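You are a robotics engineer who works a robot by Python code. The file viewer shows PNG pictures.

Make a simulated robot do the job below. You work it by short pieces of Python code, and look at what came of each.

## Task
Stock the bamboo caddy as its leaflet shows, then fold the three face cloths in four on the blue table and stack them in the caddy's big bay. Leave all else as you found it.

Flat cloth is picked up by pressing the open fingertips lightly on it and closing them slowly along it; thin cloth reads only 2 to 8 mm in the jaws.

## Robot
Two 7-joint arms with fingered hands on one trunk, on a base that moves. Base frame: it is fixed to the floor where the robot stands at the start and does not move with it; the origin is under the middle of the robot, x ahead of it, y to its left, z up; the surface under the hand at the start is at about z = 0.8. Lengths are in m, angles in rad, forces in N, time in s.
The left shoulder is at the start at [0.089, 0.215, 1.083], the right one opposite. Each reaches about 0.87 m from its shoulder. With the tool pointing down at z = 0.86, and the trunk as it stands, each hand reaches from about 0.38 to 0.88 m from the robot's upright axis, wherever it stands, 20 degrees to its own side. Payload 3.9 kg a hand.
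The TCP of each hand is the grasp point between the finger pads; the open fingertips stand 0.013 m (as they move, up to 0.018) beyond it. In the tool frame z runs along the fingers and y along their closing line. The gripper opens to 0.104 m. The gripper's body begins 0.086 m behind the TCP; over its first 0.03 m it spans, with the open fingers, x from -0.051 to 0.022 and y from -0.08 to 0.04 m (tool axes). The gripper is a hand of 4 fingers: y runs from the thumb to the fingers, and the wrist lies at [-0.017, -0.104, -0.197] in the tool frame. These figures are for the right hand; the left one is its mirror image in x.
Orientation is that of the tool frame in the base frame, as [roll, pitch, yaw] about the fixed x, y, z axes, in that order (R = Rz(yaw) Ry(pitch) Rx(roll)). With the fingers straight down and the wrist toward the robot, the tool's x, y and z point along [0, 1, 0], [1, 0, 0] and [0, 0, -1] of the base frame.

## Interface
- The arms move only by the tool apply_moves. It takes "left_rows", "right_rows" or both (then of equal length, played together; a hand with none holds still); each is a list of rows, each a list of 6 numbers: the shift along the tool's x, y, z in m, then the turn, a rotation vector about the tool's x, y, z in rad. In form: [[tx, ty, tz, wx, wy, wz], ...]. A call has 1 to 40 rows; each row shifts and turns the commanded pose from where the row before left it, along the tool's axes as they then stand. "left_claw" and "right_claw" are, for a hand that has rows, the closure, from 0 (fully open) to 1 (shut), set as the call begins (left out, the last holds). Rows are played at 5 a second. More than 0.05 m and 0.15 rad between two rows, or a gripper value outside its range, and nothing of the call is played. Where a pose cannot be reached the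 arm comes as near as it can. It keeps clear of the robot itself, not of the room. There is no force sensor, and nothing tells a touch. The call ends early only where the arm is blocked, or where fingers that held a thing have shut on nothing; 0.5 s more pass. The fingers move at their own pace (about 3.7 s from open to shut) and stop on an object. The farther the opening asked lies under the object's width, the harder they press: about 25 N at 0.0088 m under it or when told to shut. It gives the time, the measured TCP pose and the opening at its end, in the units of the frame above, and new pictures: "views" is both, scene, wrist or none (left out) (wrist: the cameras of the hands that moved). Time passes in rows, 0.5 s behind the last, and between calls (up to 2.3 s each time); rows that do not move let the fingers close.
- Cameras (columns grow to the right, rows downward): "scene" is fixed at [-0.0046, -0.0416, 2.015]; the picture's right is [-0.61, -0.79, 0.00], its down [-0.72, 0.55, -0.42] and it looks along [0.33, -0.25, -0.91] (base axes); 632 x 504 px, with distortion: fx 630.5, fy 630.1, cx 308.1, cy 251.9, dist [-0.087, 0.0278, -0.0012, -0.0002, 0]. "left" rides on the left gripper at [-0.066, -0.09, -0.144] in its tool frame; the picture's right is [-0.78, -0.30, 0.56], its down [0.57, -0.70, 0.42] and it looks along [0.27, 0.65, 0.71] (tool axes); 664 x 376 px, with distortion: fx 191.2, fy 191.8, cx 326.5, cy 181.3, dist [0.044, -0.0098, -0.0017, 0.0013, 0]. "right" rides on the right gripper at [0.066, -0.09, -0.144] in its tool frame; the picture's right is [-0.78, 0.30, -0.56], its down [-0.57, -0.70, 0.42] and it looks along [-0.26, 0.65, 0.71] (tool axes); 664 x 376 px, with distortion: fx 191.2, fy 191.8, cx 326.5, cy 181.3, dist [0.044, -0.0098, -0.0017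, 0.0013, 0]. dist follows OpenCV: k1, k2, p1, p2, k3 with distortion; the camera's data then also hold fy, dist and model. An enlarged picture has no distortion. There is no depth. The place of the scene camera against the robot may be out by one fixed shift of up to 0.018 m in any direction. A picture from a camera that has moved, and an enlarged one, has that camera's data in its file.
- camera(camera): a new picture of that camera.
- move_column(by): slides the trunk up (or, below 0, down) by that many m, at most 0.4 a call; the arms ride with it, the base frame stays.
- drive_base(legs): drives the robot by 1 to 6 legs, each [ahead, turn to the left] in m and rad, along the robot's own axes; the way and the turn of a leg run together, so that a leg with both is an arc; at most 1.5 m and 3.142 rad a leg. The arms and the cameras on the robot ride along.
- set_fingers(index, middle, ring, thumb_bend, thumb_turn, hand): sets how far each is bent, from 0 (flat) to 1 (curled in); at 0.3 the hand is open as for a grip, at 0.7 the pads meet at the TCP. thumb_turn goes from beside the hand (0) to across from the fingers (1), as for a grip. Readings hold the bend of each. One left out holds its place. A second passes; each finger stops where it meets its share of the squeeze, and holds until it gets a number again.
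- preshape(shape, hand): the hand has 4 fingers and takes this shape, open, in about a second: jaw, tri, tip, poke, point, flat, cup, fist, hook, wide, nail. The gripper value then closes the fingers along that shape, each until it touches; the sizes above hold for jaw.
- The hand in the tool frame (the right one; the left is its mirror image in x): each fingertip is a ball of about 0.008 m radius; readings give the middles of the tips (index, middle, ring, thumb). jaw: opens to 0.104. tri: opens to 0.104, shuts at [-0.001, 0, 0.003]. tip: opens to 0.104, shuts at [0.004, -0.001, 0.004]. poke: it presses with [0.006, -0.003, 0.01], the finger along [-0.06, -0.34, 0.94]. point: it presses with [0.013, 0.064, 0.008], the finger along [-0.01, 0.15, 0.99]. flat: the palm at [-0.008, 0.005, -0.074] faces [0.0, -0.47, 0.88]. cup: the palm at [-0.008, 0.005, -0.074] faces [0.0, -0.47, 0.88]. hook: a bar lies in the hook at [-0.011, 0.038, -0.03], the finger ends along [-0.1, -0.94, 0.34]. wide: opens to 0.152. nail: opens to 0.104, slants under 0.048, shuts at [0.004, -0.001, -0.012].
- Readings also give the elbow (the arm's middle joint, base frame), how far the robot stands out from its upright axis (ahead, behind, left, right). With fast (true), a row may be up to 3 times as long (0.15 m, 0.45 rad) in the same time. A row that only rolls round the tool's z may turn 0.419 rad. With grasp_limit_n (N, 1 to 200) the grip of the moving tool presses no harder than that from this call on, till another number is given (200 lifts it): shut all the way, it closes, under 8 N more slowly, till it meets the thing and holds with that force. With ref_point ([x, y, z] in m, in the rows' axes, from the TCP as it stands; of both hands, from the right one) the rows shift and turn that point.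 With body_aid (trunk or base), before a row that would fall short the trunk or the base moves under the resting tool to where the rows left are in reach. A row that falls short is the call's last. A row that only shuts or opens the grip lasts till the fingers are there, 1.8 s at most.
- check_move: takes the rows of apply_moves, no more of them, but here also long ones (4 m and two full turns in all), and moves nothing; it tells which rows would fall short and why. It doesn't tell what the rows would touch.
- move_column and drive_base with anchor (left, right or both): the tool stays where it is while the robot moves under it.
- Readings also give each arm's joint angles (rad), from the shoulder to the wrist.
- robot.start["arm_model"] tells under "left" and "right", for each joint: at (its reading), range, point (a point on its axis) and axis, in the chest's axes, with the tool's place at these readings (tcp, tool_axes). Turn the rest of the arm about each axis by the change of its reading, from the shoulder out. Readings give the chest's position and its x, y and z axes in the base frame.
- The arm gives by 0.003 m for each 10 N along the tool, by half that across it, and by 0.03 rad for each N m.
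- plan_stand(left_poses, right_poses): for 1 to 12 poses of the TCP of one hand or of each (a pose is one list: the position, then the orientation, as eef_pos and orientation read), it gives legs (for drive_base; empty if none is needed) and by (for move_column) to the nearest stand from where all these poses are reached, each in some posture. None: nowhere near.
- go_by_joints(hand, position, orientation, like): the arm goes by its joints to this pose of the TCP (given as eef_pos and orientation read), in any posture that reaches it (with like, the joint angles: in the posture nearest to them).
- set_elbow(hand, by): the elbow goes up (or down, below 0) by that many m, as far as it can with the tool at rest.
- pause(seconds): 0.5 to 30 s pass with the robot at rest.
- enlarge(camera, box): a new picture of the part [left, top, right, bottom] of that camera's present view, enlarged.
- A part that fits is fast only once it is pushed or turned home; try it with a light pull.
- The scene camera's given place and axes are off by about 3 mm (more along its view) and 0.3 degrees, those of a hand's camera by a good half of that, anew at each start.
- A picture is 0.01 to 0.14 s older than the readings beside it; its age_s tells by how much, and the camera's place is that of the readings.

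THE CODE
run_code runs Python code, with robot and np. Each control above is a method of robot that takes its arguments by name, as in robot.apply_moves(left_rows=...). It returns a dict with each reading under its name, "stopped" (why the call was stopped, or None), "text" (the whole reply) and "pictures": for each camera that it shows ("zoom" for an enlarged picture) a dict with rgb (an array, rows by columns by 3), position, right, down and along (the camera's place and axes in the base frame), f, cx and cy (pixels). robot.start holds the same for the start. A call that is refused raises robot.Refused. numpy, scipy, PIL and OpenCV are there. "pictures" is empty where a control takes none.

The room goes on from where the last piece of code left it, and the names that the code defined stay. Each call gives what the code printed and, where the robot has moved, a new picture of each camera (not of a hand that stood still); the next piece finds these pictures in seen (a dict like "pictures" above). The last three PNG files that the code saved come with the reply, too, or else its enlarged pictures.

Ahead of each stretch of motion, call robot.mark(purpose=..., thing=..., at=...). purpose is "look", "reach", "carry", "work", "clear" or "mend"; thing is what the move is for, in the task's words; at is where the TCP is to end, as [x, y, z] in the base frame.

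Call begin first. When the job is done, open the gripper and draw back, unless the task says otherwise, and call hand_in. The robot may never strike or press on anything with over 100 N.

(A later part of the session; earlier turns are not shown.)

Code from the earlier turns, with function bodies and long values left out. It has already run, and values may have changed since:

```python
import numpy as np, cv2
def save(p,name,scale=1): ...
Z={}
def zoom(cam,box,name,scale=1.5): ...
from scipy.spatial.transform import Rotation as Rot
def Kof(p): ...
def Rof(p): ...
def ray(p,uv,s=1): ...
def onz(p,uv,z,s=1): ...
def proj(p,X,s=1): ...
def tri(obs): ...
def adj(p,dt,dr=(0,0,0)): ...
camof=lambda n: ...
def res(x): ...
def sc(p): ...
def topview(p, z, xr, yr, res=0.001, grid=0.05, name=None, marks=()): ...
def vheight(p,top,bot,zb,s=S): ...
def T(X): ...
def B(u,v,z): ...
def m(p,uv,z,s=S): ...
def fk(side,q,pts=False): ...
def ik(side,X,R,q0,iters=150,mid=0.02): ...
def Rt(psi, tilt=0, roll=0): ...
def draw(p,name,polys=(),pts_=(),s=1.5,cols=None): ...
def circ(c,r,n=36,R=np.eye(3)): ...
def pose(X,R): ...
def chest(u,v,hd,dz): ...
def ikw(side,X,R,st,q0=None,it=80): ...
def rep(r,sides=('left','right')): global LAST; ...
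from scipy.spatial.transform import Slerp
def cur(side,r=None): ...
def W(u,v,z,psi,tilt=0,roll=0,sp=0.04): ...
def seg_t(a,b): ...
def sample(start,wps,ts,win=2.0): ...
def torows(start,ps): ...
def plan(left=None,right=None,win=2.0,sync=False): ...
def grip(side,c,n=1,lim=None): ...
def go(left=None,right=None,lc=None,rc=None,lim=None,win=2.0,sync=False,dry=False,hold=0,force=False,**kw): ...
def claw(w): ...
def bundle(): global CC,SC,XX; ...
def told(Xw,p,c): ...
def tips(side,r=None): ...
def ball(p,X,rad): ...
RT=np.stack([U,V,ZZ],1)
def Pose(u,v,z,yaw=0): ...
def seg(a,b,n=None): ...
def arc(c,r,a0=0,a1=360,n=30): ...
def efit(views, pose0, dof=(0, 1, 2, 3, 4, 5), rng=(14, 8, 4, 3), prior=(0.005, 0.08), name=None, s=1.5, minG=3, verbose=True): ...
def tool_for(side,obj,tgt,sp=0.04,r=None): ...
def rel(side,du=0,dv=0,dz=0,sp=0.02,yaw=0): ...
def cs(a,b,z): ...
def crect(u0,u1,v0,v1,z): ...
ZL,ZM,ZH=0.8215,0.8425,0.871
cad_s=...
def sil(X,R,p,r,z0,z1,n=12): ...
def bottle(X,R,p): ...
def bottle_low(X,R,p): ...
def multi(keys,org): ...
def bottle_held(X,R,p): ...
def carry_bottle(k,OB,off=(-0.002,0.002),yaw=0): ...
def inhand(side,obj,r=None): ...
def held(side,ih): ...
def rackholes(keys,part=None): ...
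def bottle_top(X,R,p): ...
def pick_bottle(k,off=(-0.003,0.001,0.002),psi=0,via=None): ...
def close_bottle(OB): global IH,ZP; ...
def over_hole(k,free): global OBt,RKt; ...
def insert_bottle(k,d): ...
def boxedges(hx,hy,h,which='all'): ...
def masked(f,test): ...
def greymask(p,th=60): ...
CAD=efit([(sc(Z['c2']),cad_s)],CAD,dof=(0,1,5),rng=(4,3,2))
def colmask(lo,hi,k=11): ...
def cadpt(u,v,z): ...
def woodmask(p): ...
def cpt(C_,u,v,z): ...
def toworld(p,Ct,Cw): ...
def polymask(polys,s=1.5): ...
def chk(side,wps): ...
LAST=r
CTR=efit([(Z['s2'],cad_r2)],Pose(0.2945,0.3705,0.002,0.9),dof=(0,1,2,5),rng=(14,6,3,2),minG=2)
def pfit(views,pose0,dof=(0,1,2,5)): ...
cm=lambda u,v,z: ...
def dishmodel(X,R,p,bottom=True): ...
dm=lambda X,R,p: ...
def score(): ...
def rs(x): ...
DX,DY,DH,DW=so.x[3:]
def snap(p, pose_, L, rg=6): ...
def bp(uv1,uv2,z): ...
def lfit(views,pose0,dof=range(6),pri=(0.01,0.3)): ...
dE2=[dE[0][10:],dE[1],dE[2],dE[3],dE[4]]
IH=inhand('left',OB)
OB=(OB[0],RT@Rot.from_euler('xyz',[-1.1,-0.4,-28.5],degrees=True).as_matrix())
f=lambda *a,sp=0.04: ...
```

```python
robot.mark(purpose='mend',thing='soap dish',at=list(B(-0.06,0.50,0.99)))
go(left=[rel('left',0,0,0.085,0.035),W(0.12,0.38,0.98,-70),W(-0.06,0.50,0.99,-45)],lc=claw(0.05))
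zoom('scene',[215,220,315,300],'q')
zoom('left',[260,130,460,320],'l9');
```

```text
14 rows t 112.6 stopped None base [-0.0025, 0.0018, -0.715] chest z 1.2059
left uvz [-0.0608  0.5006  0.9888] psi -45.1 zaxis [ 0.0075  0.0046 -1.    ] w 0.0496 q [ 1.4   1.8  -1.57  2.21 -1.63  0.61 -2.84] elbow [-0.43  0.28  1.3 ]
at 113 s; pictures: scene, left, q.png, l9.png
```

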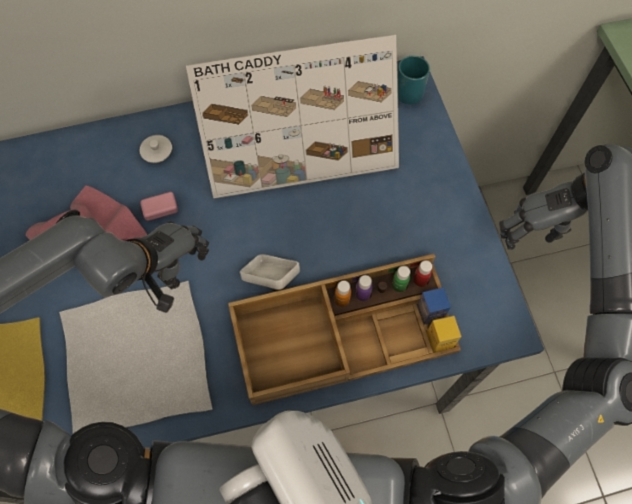

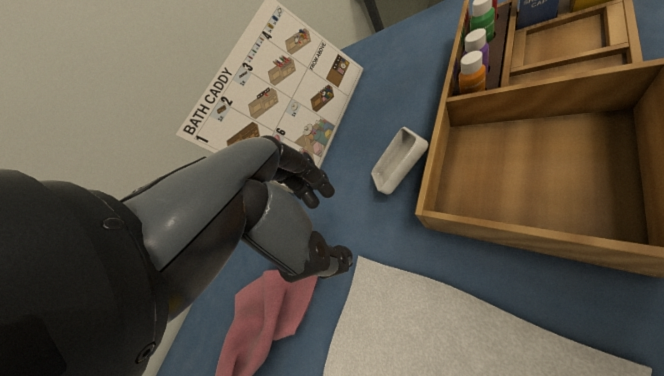

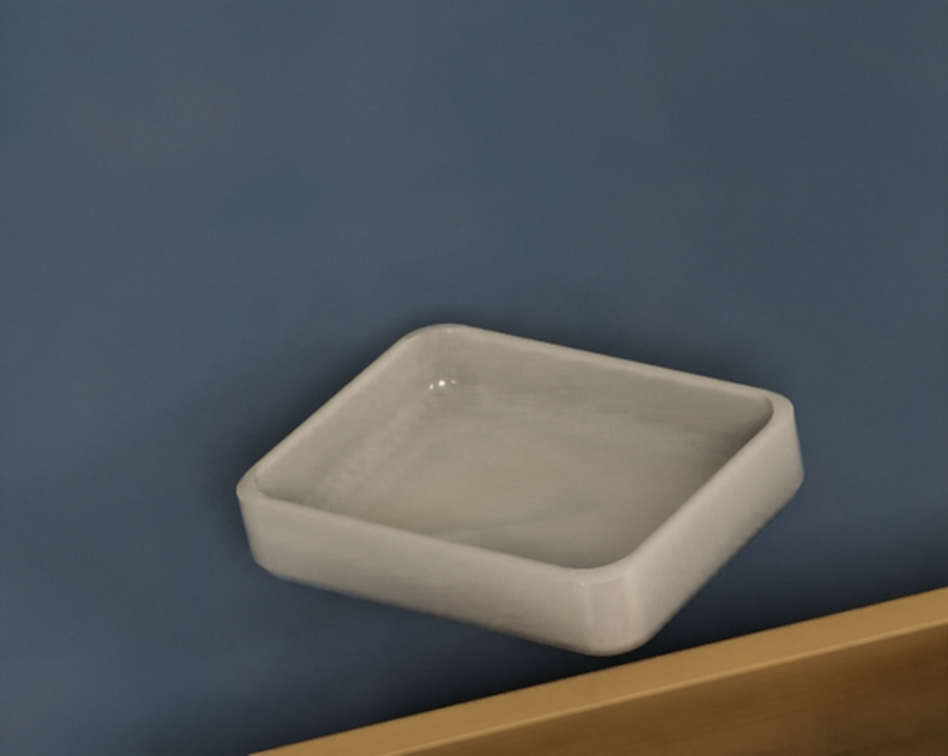

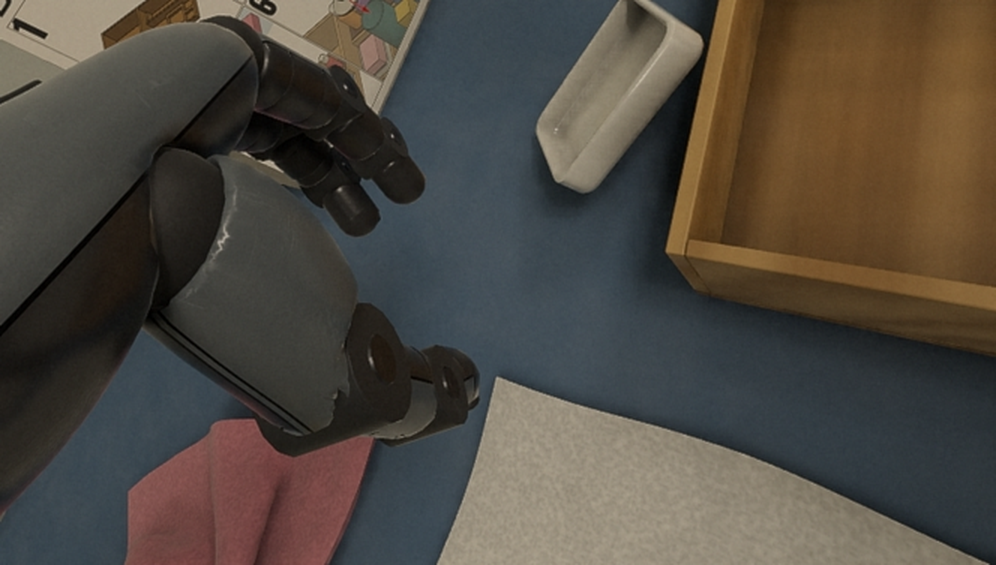

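```python
q=sc(Z['q']); s2=toworld(Z['s2'],CTR,CAD)
cad_l2=[cs((-0.007,0.4652),(0.15,0.4655),ZH),cs((-0.0073,0.30),(-0.0073,0.465),ZH),cs((0.001,0.30),(0.001,0.455),ZH),cs((0.002,0.4575),(0.15,0.4575),ZH)]
zoom('scene',[220,230,470,420],'c2'); efit([(sc(Z['c2']),cad_s[:8])],CAD,dof=(0,1,5),rng=(4,3,2))
CTL2=efit([(Z['l9'],cad_l2)],(CAD[0]+B(0.002,-0.004,0.002),CAD[1]),dof=(0,1),rng=(8,4,3))
l9=toworld(Z['l9'],CTL2,CAD)
a,b,h_=DX,DY,0.02
DT=pfit([(q,[((435,315),(-a,b,h_)),((803,400),(a,b,h_)),((615,585),(a,-b,h_)),((228,492),(-a,-b,h_)),((250,570),(-a,-b,0.001)),((612,664),(a,-b,0.001)),((810,482),(a,b,0.001))]),
 (l9,[((533,128),(-a,b,h_)),((558,185),(-a,-b,h_)),((672,25),(a,-b,h_)),((588,197),(-a,-b,0.001)),((707,40),(a,-b,0.001))]),
 (s2,[((610,36),(-a,-b,h_)),((657,100),(-a,b,h_)),((688,302),(a,b,h_)),((630,257),(a,-b,h_)),((552,52),(-a,-b,0.001)),((576,270),(a,-b,0.001)),((640,317),(a,b,0.001))])],Pose(0.08,0.52,0.83,-30),dof=range(6))
for sx,sy in((-1,1),(1,1),(1,-1),(-1,-1)): print(sx,sy,T(DT[0]+DT[1]@[sx*a,sy*b,0]),T(DT[0]+DT[1]@[sx*a,sy*b,h_]))
print('axes',T(DT[1].T))
```

```text
fit [0.2904 0.3747 0.    ] rot(u,v,z) deg [0.  0.  0.8] n 577 inl 0.93 med 0.26
fit [0.2912 0.3691 0.002 ] rot(u,v,z) deg [0.   0.   0.73] n 217 inl 0.89 med 0.26
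pfit [0.081  0.5226 0.8307] [-28.31  -7.52 -24.23] res [-110.5   -6.6  -21.4  -38.6   77.7   -6.   -12.8   27.8  -26.    20.7   85.3  -13.4  -24.8  -50.4  -20.    24.7    8.2    1.8   10.5   -5.9    4.4
    7.     0.6   -0.1   44.1   43.4   43.2  178.8  -58.4   36.5  -57.5 -144.8   55.9   43.6  -55.2 -139.7  -60.3   34.9]
-1 1 [0.0503 0.573  0.8062] [0.0521 0.5826 0.8236]
1 1 [0.1434 0.5311 0.8196] [0.1451 0.5407 0.8371]
1 -1 [0.1117 0.4722 0.8552] [0.1135 0.4818 0.8727]
-1 -1 [0.0187 0.5141 0.8418] [0.0205 0.5237 0.8592]
axes [[ 0.904  -0.4069  0.1309]
 [ 0.418   0.7774 -0.4701]
 [ 0.0895  0.4797  0.8729]]
at 113 s; pictures: c2.png
```

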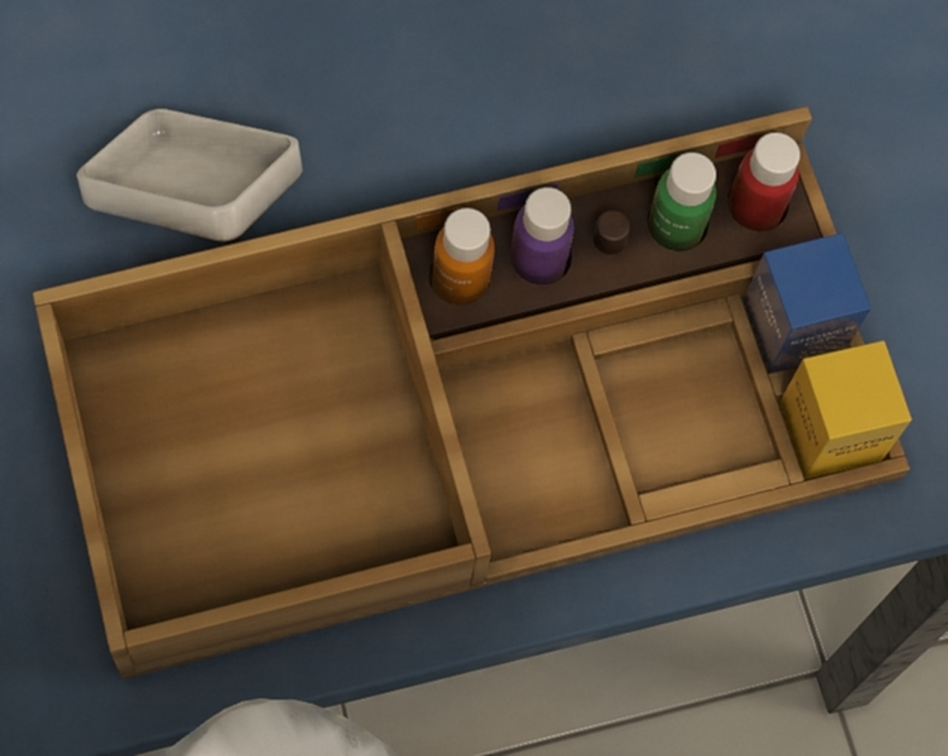

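```python
DT=pfit([(q,[((435,315),(-a,b,h_)),((803,400),(a,b,h_)),((615,585),(a,-b,h_)),((228,492),(-a,-b,h_)),((250,570),(-a,-b,0.001)),((612,664),(a,-b,0.001)),((810,482),(a,b,0.001))]),
 (l9,[((533,128),(-a,b,h_)),((558,185),(-a,-b,h_)),((672,25),(a,-b,h_)),((588,197),(-a,-b,0.001)),((707,40),(a,-b,0.001))])],DT,dof=range(6))
def dwire(D): return [D[0]+np.array([(sx*a,sy*b,z) for sx,sy in((-1,1),(1,1),(1,-1),(-1,-1),(-1,1))])@D[1].T for z in(0,h_)]
draw(s2,'a.png',dwire(DT)); draw(q,'b.png',dwire(DT)); draw(l9,'c.png',dwire(DT))
```

```text
pfit [0.0853 0.5158 0.8371] [-27.66 -25.45 -38.2 ] res [ -0.1   4.1  12.1  -0.9 -10.8  -0.2 -10.    1.1 -13.2  -1.3   9.   -0.8  19.7  -6.4   0.9  -0.2  -2.3   5.8   4.2   3.   -3.3   6.5   1.7   5. ]
at 113 s; pictures: a.png, b.png, c.png
```

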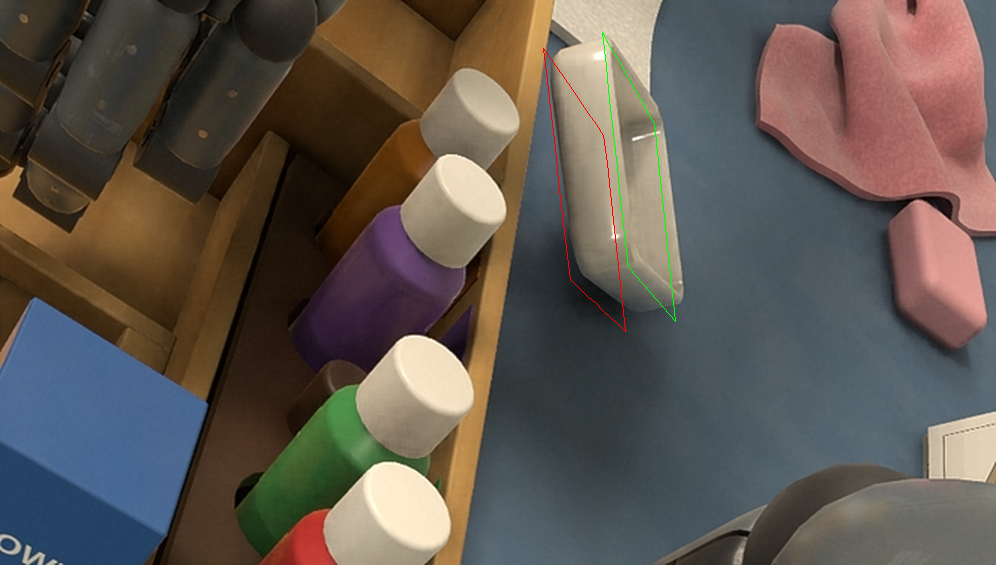

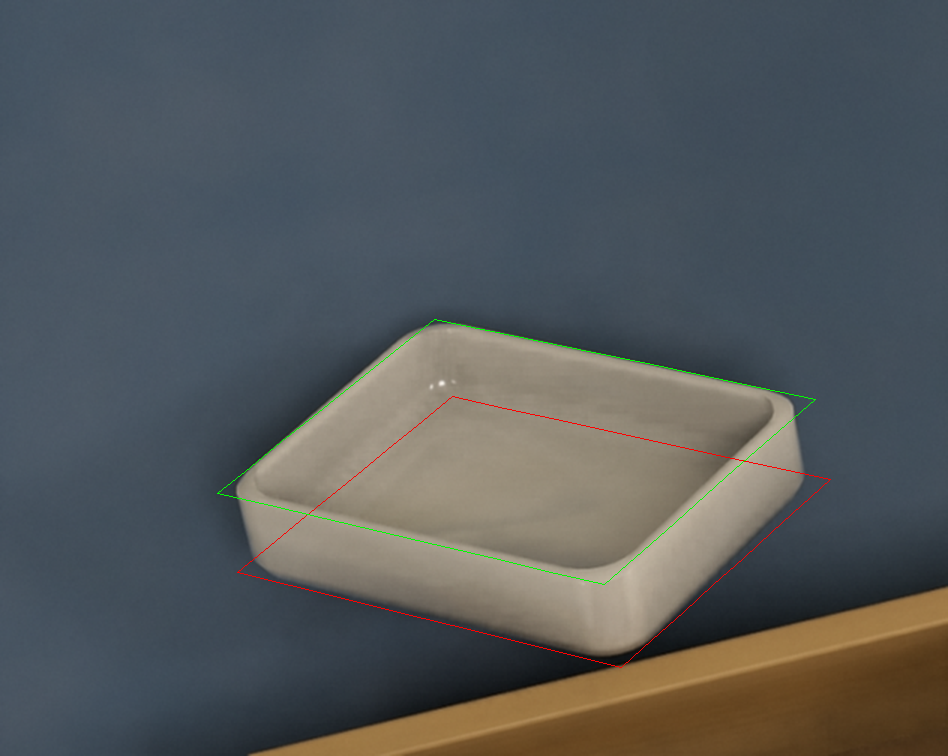

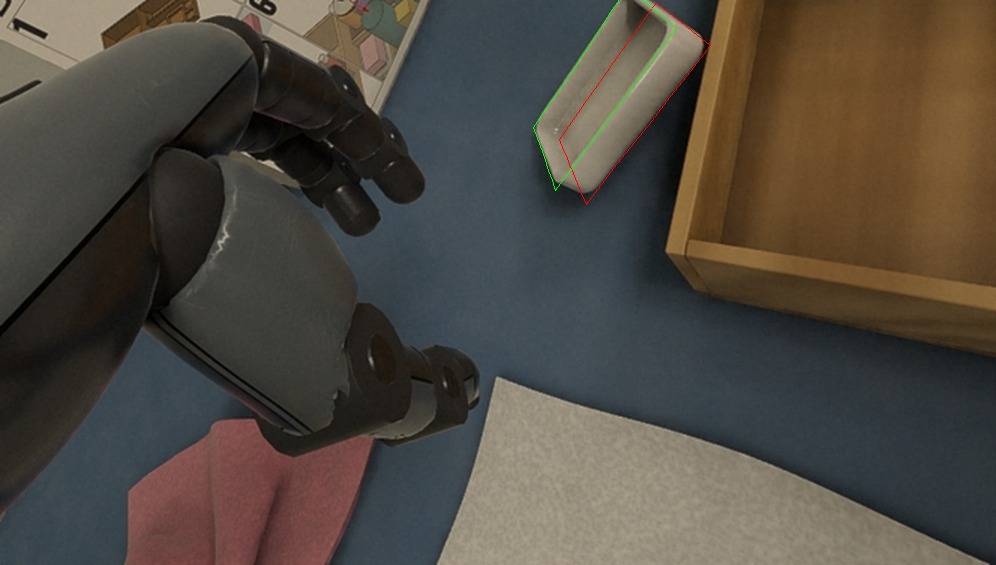

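```python
DT=pfit([(q,[((435,317),(-a,b,h_)),((812,400),(a,b,h_)),((606,585),(a,-b,h_)),((220,492),(-a,-b,h_))]),
 (l9,[((533,128),(-a,b,h_)),((557,188),(-a,-b,h_)),((674,27),(a,-b,h_))]),
 (s2,[((608,34),(a,-b,h_)),((659,112),(-a,-b,h_))][:0]+[((610,34),(a,-b,h_))][:0]+[])],DT,dof=range(6)) if False else DT
print(T(DT[1].T))
Rg=np.stack([-DT[1][:,1],-DT[1][:,0],-DT[1][:,2]],1)
Kg=DT[0]+B(0,-0.002,0.002)+DT[1]@np.array([0.004,-0.008,0.0148])
pre=Kg+DT[1][:,2]*0.04
w=[W(0.36,0.52,0.985,70),(pre+B(0.02,0.01,0.06),Rg,0.04),(pre,Rg,0.02)]
go(right=w+[(Kg,Rg,0.02)],dry=True)
robot.mark(purpose='mend',thing='soap dish',at=list(Kg))
r=robot.set_fingers(index=0.21,middle=0.21,thumb_bend=0.21,hand='right'); rep(r,('right',)); print(r['right_fingertips'],r['right_bend'])
go(right=w); print(LAST['right_fingertips'],LAST['right_bend'])
zoom('right',[200,150,420,350],'s1')
zoom('left',[310,90,470,230],'l9')
```

```text
[[ 0.7096 -0.5584  0.4297]
 [ 0.7045  0.5727 -0.4192]
 [-0.012   0.6001  0.7998]]
20 rows; CHECK: every row is in reach
right fingertips at the last pose, as now bent (base frame): [[0.463, -0.259, 0.843], [0.468, -0.277, 0.834], [0.47, -0.326, 0.89], [0.407, -0.3, 0.871]]
t 113.9 stopped None base [-0.0025, 0.0018, -0.715] chest z 1.2059
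right uvz [0.56   0.419  0.9696] psi 79.7 zaxis [ 0.0059  0.001  -1.    ] w 0.1118 q [ 0.73  1.04 -0.3   1.19  1.75 -1.83 -1.49] elbow [0.5  0.11 1.13]
[[0.0119, 0.0609, 0.0007], [-0.0114, 0.0659, 0.0003], [-0.0304, -0.007, -0.0539], [-0.0044, -0.0649, -0.0011]] [0.31, 0.26, 0.95, 0.23, 1.0]
18 rows t 118.0 stopped None base [-0.0025, 0.0018, -0.715] chest z 1.2061
right uvz [0.0813 0.5395 0.8894] psi 52.0 zaxis [ 0.0119 -0.6011 -0.7991] w 0.1248 q [ 1.12  0.16 -0.86  1.02  1.39 -1.54 -0.05] elbow [0.29 0.28 1.1 ]
[[0.0136, 0.0704, -0.0038], [-0.0107, 0.0754, 0.0012], [-0.0304, -0.007, -0.0539], [-0.0035, -0.0662, -0.0021]] [0.21, 0.21, 0.95, 0.16, 1.0]
at 118 s; pictures: scene, right, s1.png, l9.png
```

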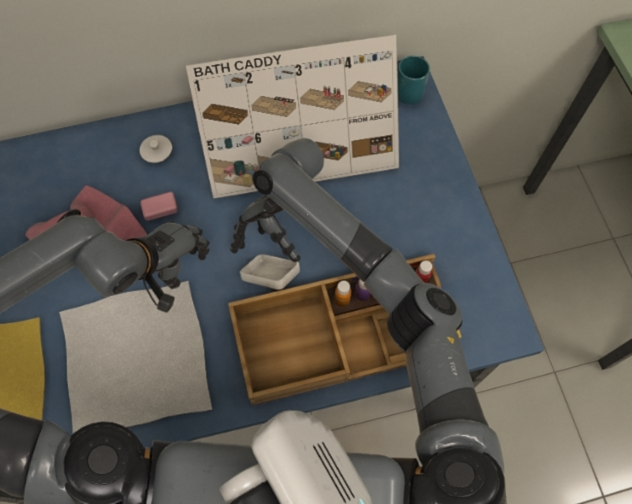

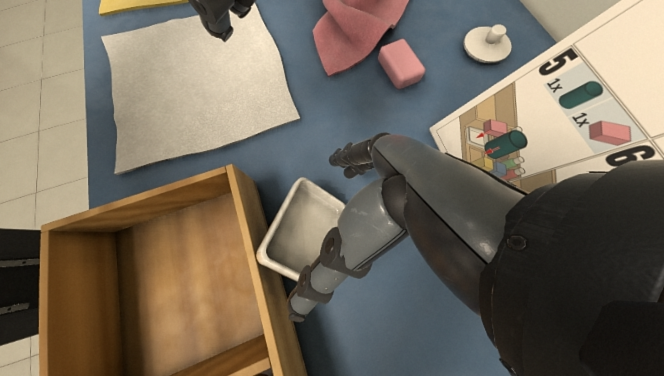

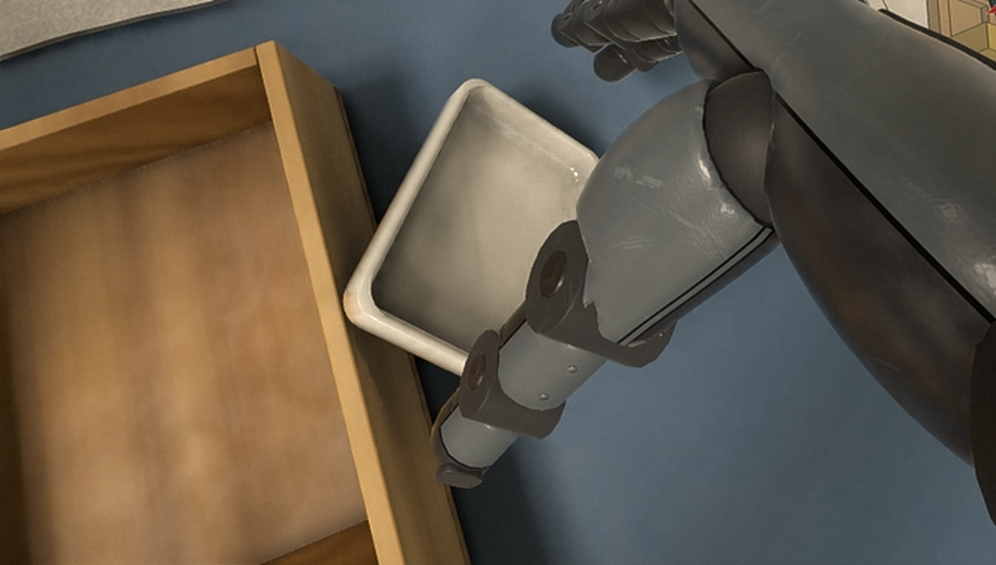

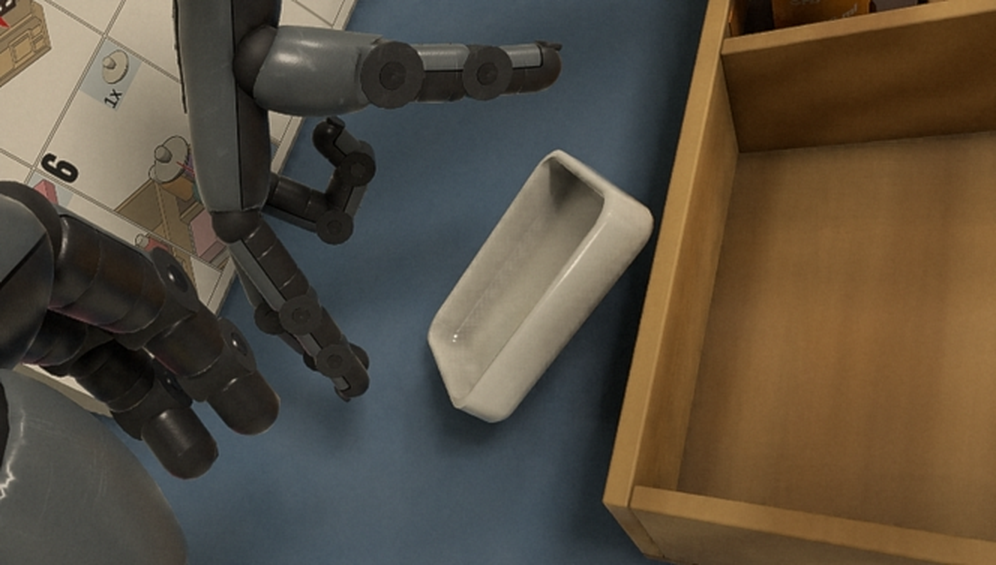

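```python
DX,DY,DW=0.051,0.0376,0.004
def dE_for(sx,sy):
    # camera outside the sx and sy walls
    return [seg((-sx*DX,-0.028,0.019),(-sx*DX,0.028,0.019),25),seg((-0.04,-sy*DY,0.019),(0.04,-sy*DY,0.019),30),
            seg((sx*(DX-DW),-0.026,0.0195),(sx*(DX-DW),0.026,0.0195),25),seg((-0.038,sy*(DY-DW),0.0195),(0.038,sy*(DY-DW),0.0195),30),
            seg((sx*(DX-0.001),-0.026,0.004),(sx*(DX-0.001),0.026,0.004),25),seg((-0.038,sy*(DY-0.0008),0.004),(0.038,sy*(DY-0.0008),0.004),30)]
E=dE_for(1,-1)
D0=(DT[0]+B(0,-0.002,0.002),DT[1])
DR=lfit([(Z['s1'],[([(495,90),(595,155)],E[0]),([(385,313),(465,352)],E[2]),([(460,112),(375,272)],E[3]),([(365,330),(455,373)],E[4]),([(455,95),(352,272)],E[5])])],D0,pri=(0.002,0.02))
draw(Z['s1'],'a.png',[DR[0]+L@DR[1].T for L in E]+[D0[0]+L@D0[1].T for L in E],cols=[(0,255,0)]*6+[(255,0,0)]*6)
tp=np.array(LAST['right_fingertips'])
Rg=np.stack([-DR[1][:,1],-DR[1][:,0],-DR[1][:,2]],1)
Kg=DR[0]+DR[1]@np.array([0.005,-0.008,0.0138])
for t in tp: print(T(Kg+Rg@t),DR[1].T@(Kg+Rg@t-DR[0]))
for t in [[0.012,0.057,0.003],[-0.011,0.057,0.004],[0,-0.057,0.001]]: print(T(Kg+Rg@t),DR[1].T@(Kg+Rg@t-DR[0]))
```

```text
lfit [0.0826 0.5132 0.8425] [-25.75 -24.92 -37.87] res [ 0.6 -1.2  0.6 -1.8 -0.3 -0.7  1.9 -0.6 -1.3  2.3]
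[0.0201 0.5469 0.8378] [-0.0654 -0.0216  0.0176]
[0.0337 0.5613 0.8221] [-0.0704  0.0027  0.0126]
[0.1046 0.559  0.894 ] [0.012  0.0224 0.0677]
[0.1299 0.4801 0.8873] [ 0.0712 -0.0045  0.0159]
[0.0311 0.5364 0.8373] [-0.052  -0.02    0.0108]
[0.0472 0.5496 0.8274] [-0.052   0.003   0.0098]
[0.121  0.4813 0.8822] [ 0.062  -0.008   0.0128]
at 118 s; pictures: a.png
```

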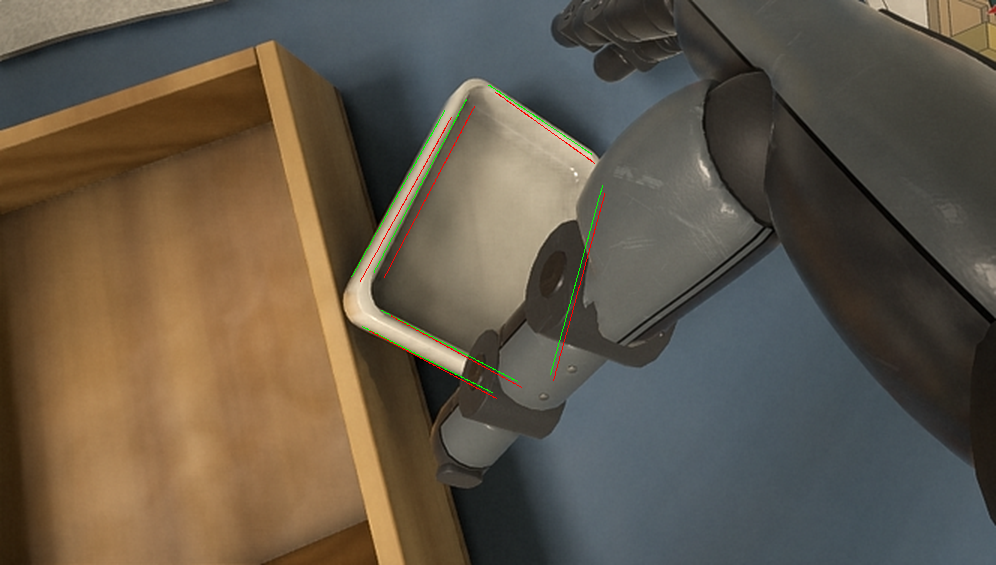

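```python
Kg=DR[0]+DR[1]@np.array([0.002,-0.007,0.0128])
go(right=[(Kg+DR[1][:,2]*0.02,Rg,0.012),(Kg,Rg,0.008)],lim=20)
print(LAST['right_fingertips'])
zoom('left',[310,90,470,230],'l8')
r=robot.set_fingers(index=0.48,middle=0.48,thumb_bend=0.48,hand='right'); rep(r,('right',)); print(r['right_fingertips'],r['right_bend'])
r=robot.pause(seconds=0.8); rep(r,('right',)); print(r['right_fingertips'],r['right_bend'])
zoom('right',[200,150,420,350],'s1')
zoom('left',[310,90,470,230],'l9');
```

```text
7 rows t 119.8 stopped None base [-0.0025, 0.0018, -0.715] chest z 1.2056
right uvz [0.0781 0.5149 0.8563] psi 52.0 zaxis [ 0.028  -0.5801 -0.8141] w 0.1248 q [ 1.02  0.22 -0.92  1.18  1.35 -1.48 -0.  ] elbow [0.31 0.26 1.07]
[[0.0136, 0.0704, -0.0038], [-0.0107, 0.0754, 0.0012], [-0.0304, -0.007, -0.0539], [-0.0035, -0.0662, -0.0021]]
t 121.1 stopped None base [-0.0025, 0.0018, -0.715] chest z 1.2056
right uvz [0.0784 0.515  0.8561] psi 52.0 zaxis [ 0.028  -0.5801 -0.8141] w 0.1056 q [ 1.02  0.22 -0.92  1.18  1.35 -1.48 -0.01] elbow [0.31 0.26 1.07]
[[0.0114, 0.053, 0.0055], [-0.0101, 0.0511, 0.0071], [-0.0304, -0.007, -0.0539], [-0.0038, -0.0673, -0.0033]] [0.35, 0.36, 0.95, 0.06, 0.99]
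t 121.9 stopped None base [-0.0025, 0.0018, -0.715] chest z 1.2056
right uvz [0.0783 0.5152 0.8562] psi 52.0 zaxis [ 0.028  -0.5801 -0.8141] w 0.106 q [ 1.02  0.22 -0.92  1.18  1.35 -1.48 -0.01] elbow [0.31 0.26 1.07]
[[0.0114, 0.053, 0.0055], [-0.0101, 0.0511, 0.0071], [-0.0304, -0.007, -0.0539], [-0.0028, -0.0681, -0.0039]] [0.34, 0.36, 0.95, 0.05, 0.99]
at 122 s; pictures: scene, right, l8.png, s1.png, l9.png
```

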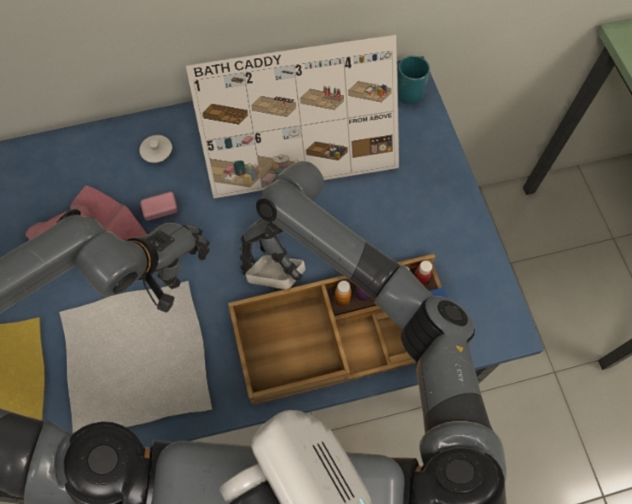

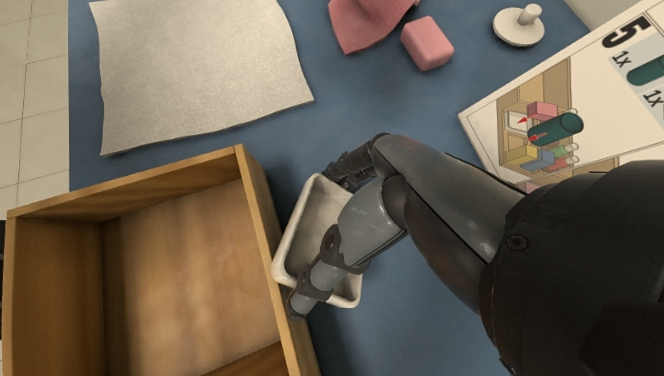

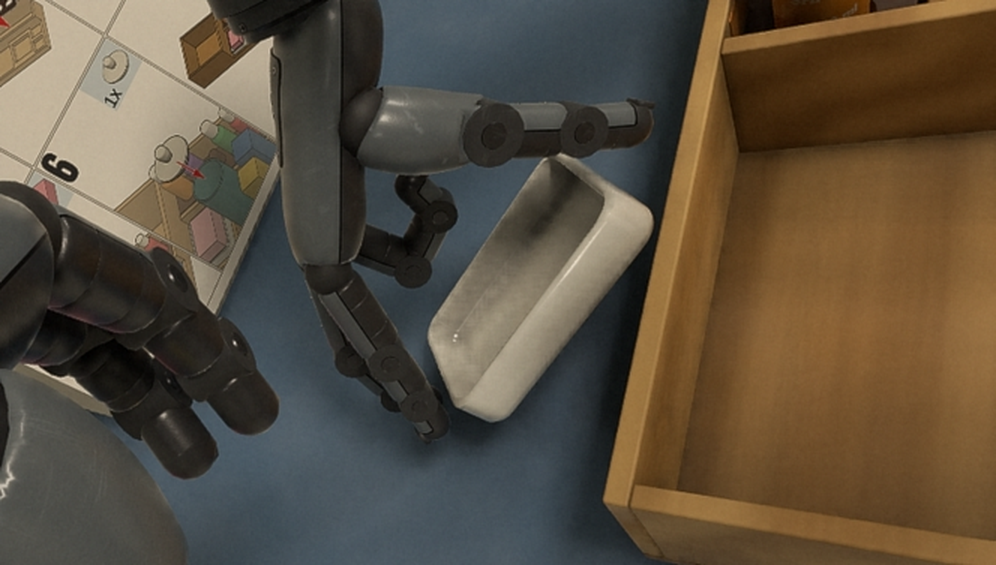

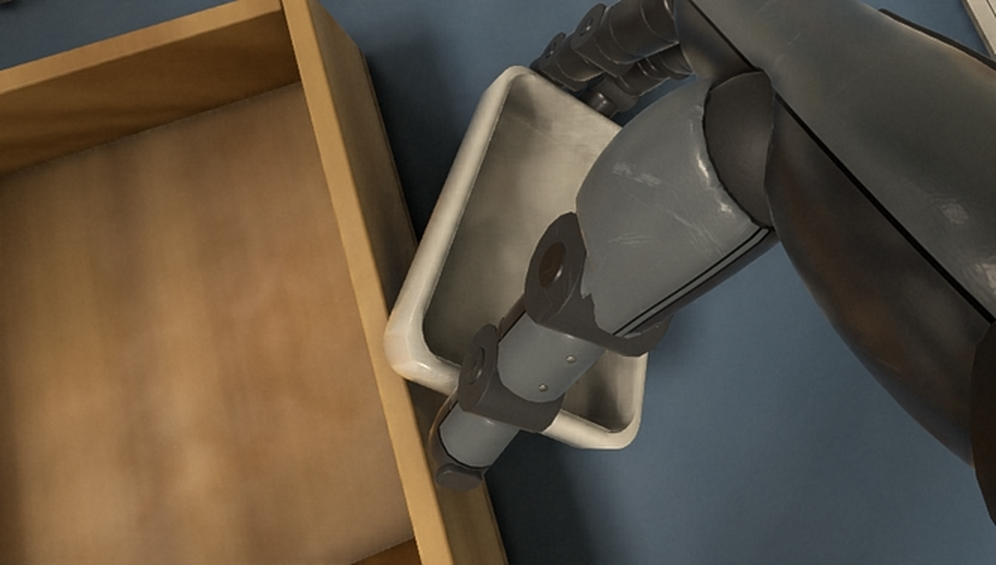

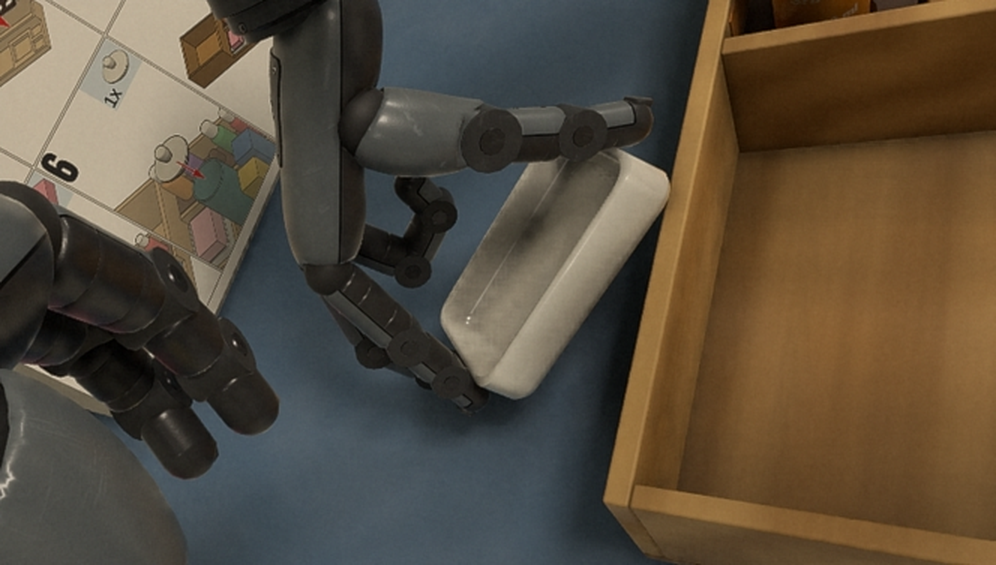

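```python
l9=toworld(Z['l9'],CTL2,CAD)
DR2=lfit([(Z['s1'],[([(540,77),(615,122)],E[0]),([(432,354),(455,366),(590,421)],E[2]),([(503,100),(425,310)],E[3]),([(415,382),(445,394),(580,447)],E[4]),([(490,90),(392,310)],E[5]),([(646,365),(638,420)],E[1])])],DR,pri=(0.005,0.1))
ih=inhand('right',DR2); print('dish in tool',ih[0],ih[1])
for t in tips('right'): print('tip in dish',DR2[1].T@(t-DR2[0]))
zoom('left',[380,100,440,160],'l8')
draw(Z['s1'],'a.png',[DR2[0]+L@DR2[1].T for L in E],cols=[(0,255,0)])
zoom('scene',[230,220,320,295],'q');
```

```text
lfit [0.0926 0.5085 0.8449] [-25.3  -24.36 -34.09] res [ 0.4 -1.5 -1.8  0.1 -2.8  1.1 -1.3  2.8  2.4 -0.3 -3.5  1.8 -0.1  1.6]
dish in tool [-0.0105 -0.0092  0.0135] [[-0.0604 -0.9973  0.0429]
 [-0.998   0.0611  0.0159]
 [-0.0185 -0.0418 -0.999 ]]
tip in dish [-0.0633 -0.0177  0.0099]
tip in dish [-0.0601  0.0035  0.0073]
tip in dish [0.0002 0.0228 0.0665]
tip in dish [ 0.0586 -0.0106  0.0167]
at 122 s; pictures: l8.png, a.png, q.png
```

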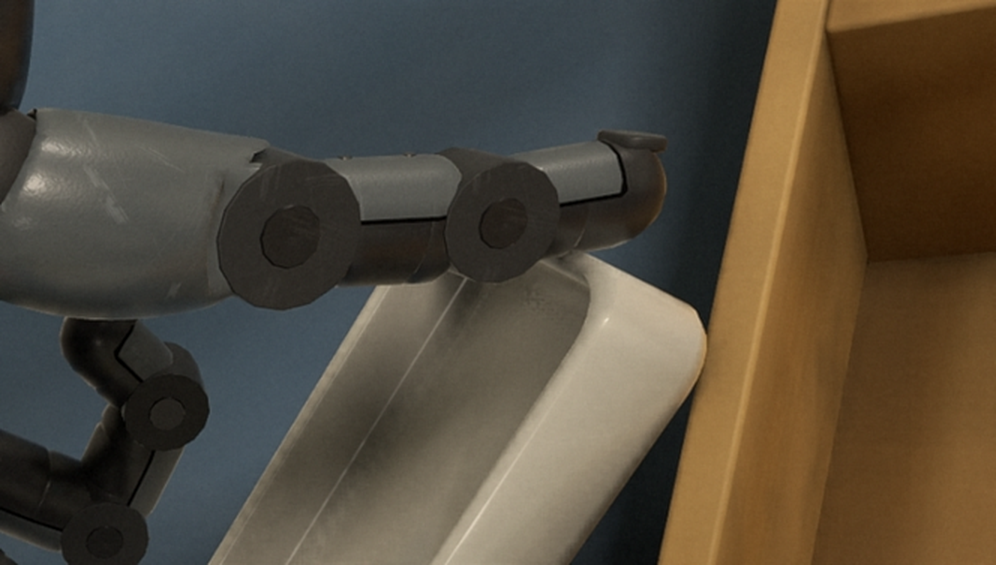

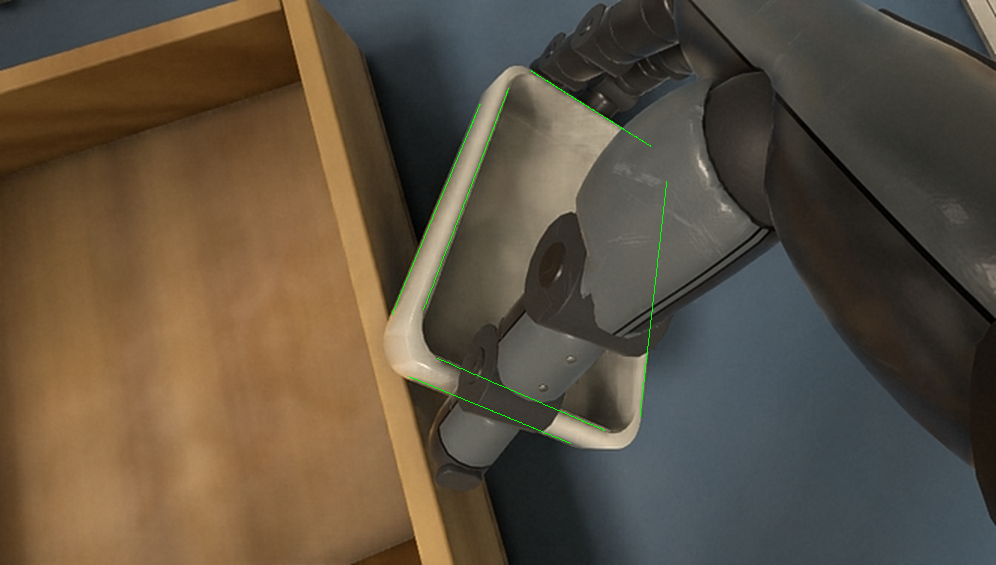

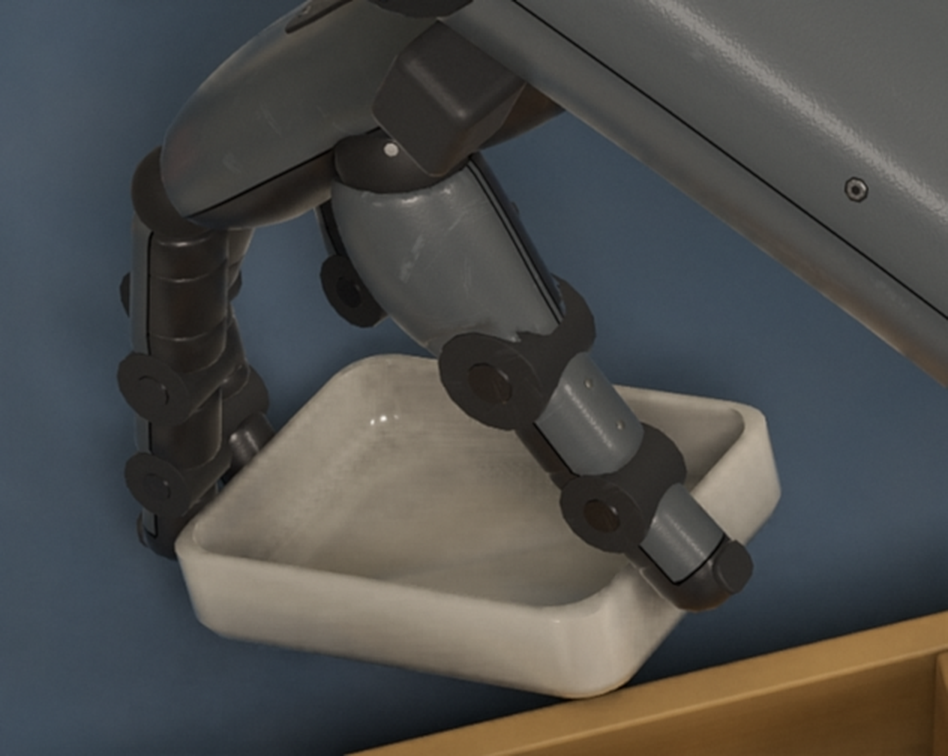

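```python
flat=Pose(0.097,0.563,0.8095,-34)
sl_=Slerp([0,1],Rot.from_matrix([DR2[1],flat[1]]))
def mid(s,dv):
    R=sl_(s).as_matrix(); low=min((R@np.array([sx*0.049,sy*0.036,0]))[2] for sx in(1,-1) for sy in(1,-1))
    c=T(DR2[0]); return (B(c[0]+(0.097-c[0])*s,c[1]+dv,0.8125-low),R)
go(right=[tool_for('right',DR2,mid(0.12,0.012),0.01),tool_for('right',DR2,mid(0.55,0.038),0.014),tool_for('right',DR2,mid(1,0.054),0.014),tool_for('right',DR2,flat,0.004)])
print(LAST['right_fingertips'])
zoom('right',[200,150,420,350],'s1')
zoom('left',[310,90,470,230],'l9');
```

```text
8 rows t 123.8 stopped None base [-0.0025, 0.0018, -0.715] chest z 1.2056
right uvz [0.0842 0.5609 0.8243] psi 52.6 zaxis [-0.0342 -0.0191 -0.9992] w 0.0928 q [ 0.79  0.38 -0.96  1.5   1.02 -0.99 -0.21] elbow [0.35 0.21 1.03]
[[0.0109, 0.047, 0.0065], [-0.0115, 0.0401, 0.0071], [-0.0304, -0.007, -0.0539], [-0.003, -0.0594, 0.0011]]
at 124 s; pictures: scene, right, s1.png, l9.png
```

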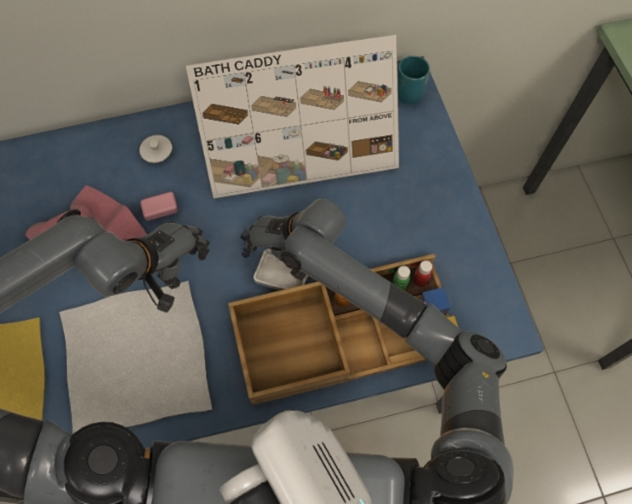

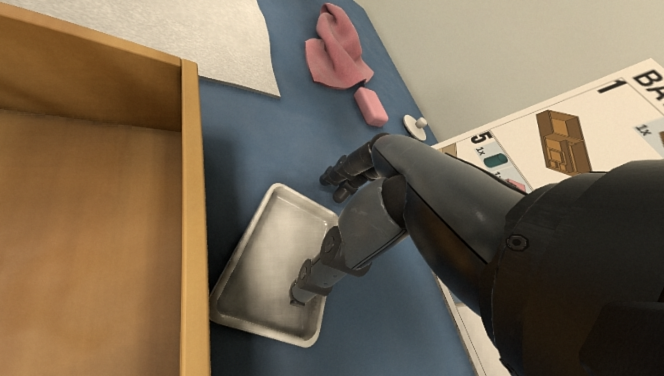

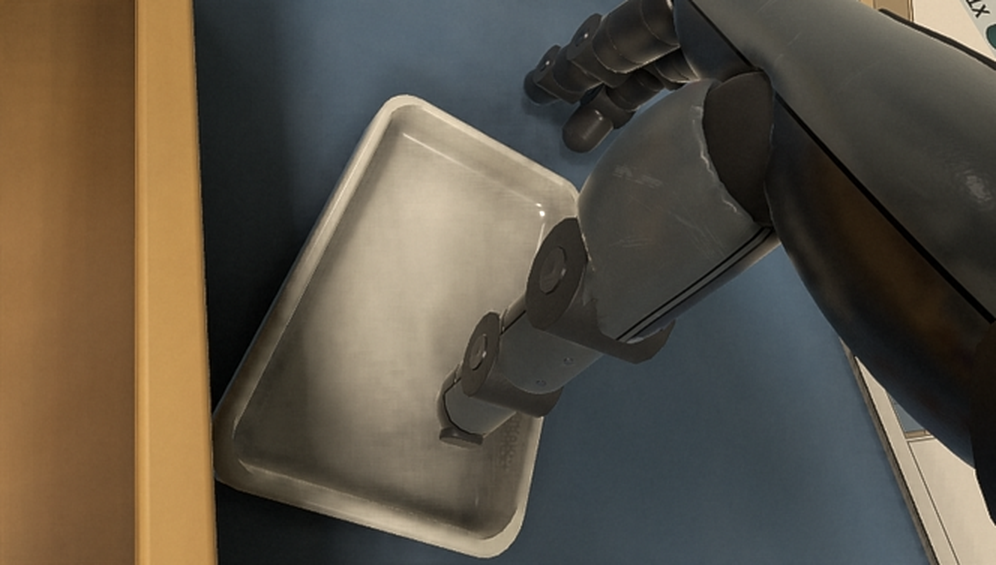

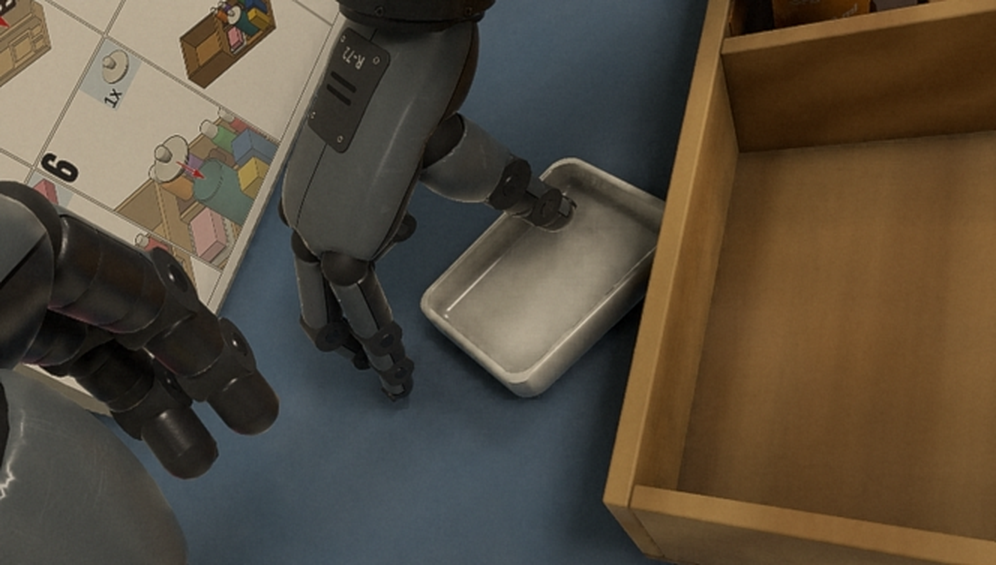

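```python
DR3=lfit([(Z['s1'],[([(420,100),(565,185)],E[0]),([(542,425),(523,520)],E[1]),([(385,135),(240,420)],E[3]),([(250,480),(470,540)],E[2])])],Pose(0.1,0.52,0.807,-34),dof=(0,1,5),pri=(0.05,1))
for sx,sy in((-1,1),(1,1),(1,-1),(-1,-1)): print(sx,sy,T(DR3[0]+DR3[1]@[sx*DX,sy*DY,0]))
for t in tips('right'): print('tip in dish',DR3[1].T@(t-DR3[0]),T(t))
print(LAST['right_bend'])
```

```text
lfit [0.1078 0.5227 0.807 ] [  0.     0.   -32.51] res [-0.2  4.1  2.3  2.9 -1.9 -2.3  1.3 -3.1]
-1 1 [0.085  0.5818 0.807 ]
1 1 [0.171 0.527 0.807]
1 -1 [0.1306 0.4635 0.807 ]
-1 -1 [0.0445 0.5184 0.807 ]
tip in dish [-0.0883  0.0125  0.0119] [0.04   0.5807 0.8189]
tip in dish [-0.0795  0.0342  0.0104] [0.0591 0.5943 0.8174]
tip in dish [-0.0299  0.0511  0.07  ] [0.11   0.5818 0.877 ]
tip in dish [0.019  0.0174 0.0152] [0.1331 0.5272 0.8222]
[0.37, 0.44, 0.95, 0.3, 1.0]
at 124 s; pictures: none, as the robot has not moved
```

```python
X,R=cur('right'); D=DR3[1]
go(right=[(X+D@[-0.018,0.007,-0.001],R,0.012),(X+D@[-0.018,0.05,-0.001],R,0.012)])
robot.mark(purpose='clear',thing='soap dish',at=list(B(0.56,0.42,0.97)))
go(right=[rel('right',0,-0.003,0.05,0.025),rel('right',0.06,0,0.12,0.04),W(0.56,0.42,0.97,80)])
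zoom('scene',[230,205,330,285],'q')
zoom('left',[310,90,470,230],'l9');
```

```text
8 rows t 125.8 stopped None base [-0.0025, 0.0018, -0.715] chest z 1.2056
right uvz [0.0964 0.613  0.8231] psi 52.6 zaxis [-0.0355 -0.0207 -0.9992] w 0.0942 q [ 0.92  0.27 -0.92  1.2   1.15 -0.96 -0.38] elbow [0.32 0.24 1.05]
18 rows t 129.9 stopped None base [-0.0025, 0.0018, -0.715] chest z 1.2061
right uvz [0.5596 0.4197 0.9692] psi 80.1 zaxis [-0.0007 -0.0019 -1.    ] w 0.0928 q [ 0.76  1.07 -0.37  1.17  1.81 -1.81 -1.51] elbow [0.5  0.11 1.14]
at 130 s; pictures: scene, right, q.png, l9.png
```

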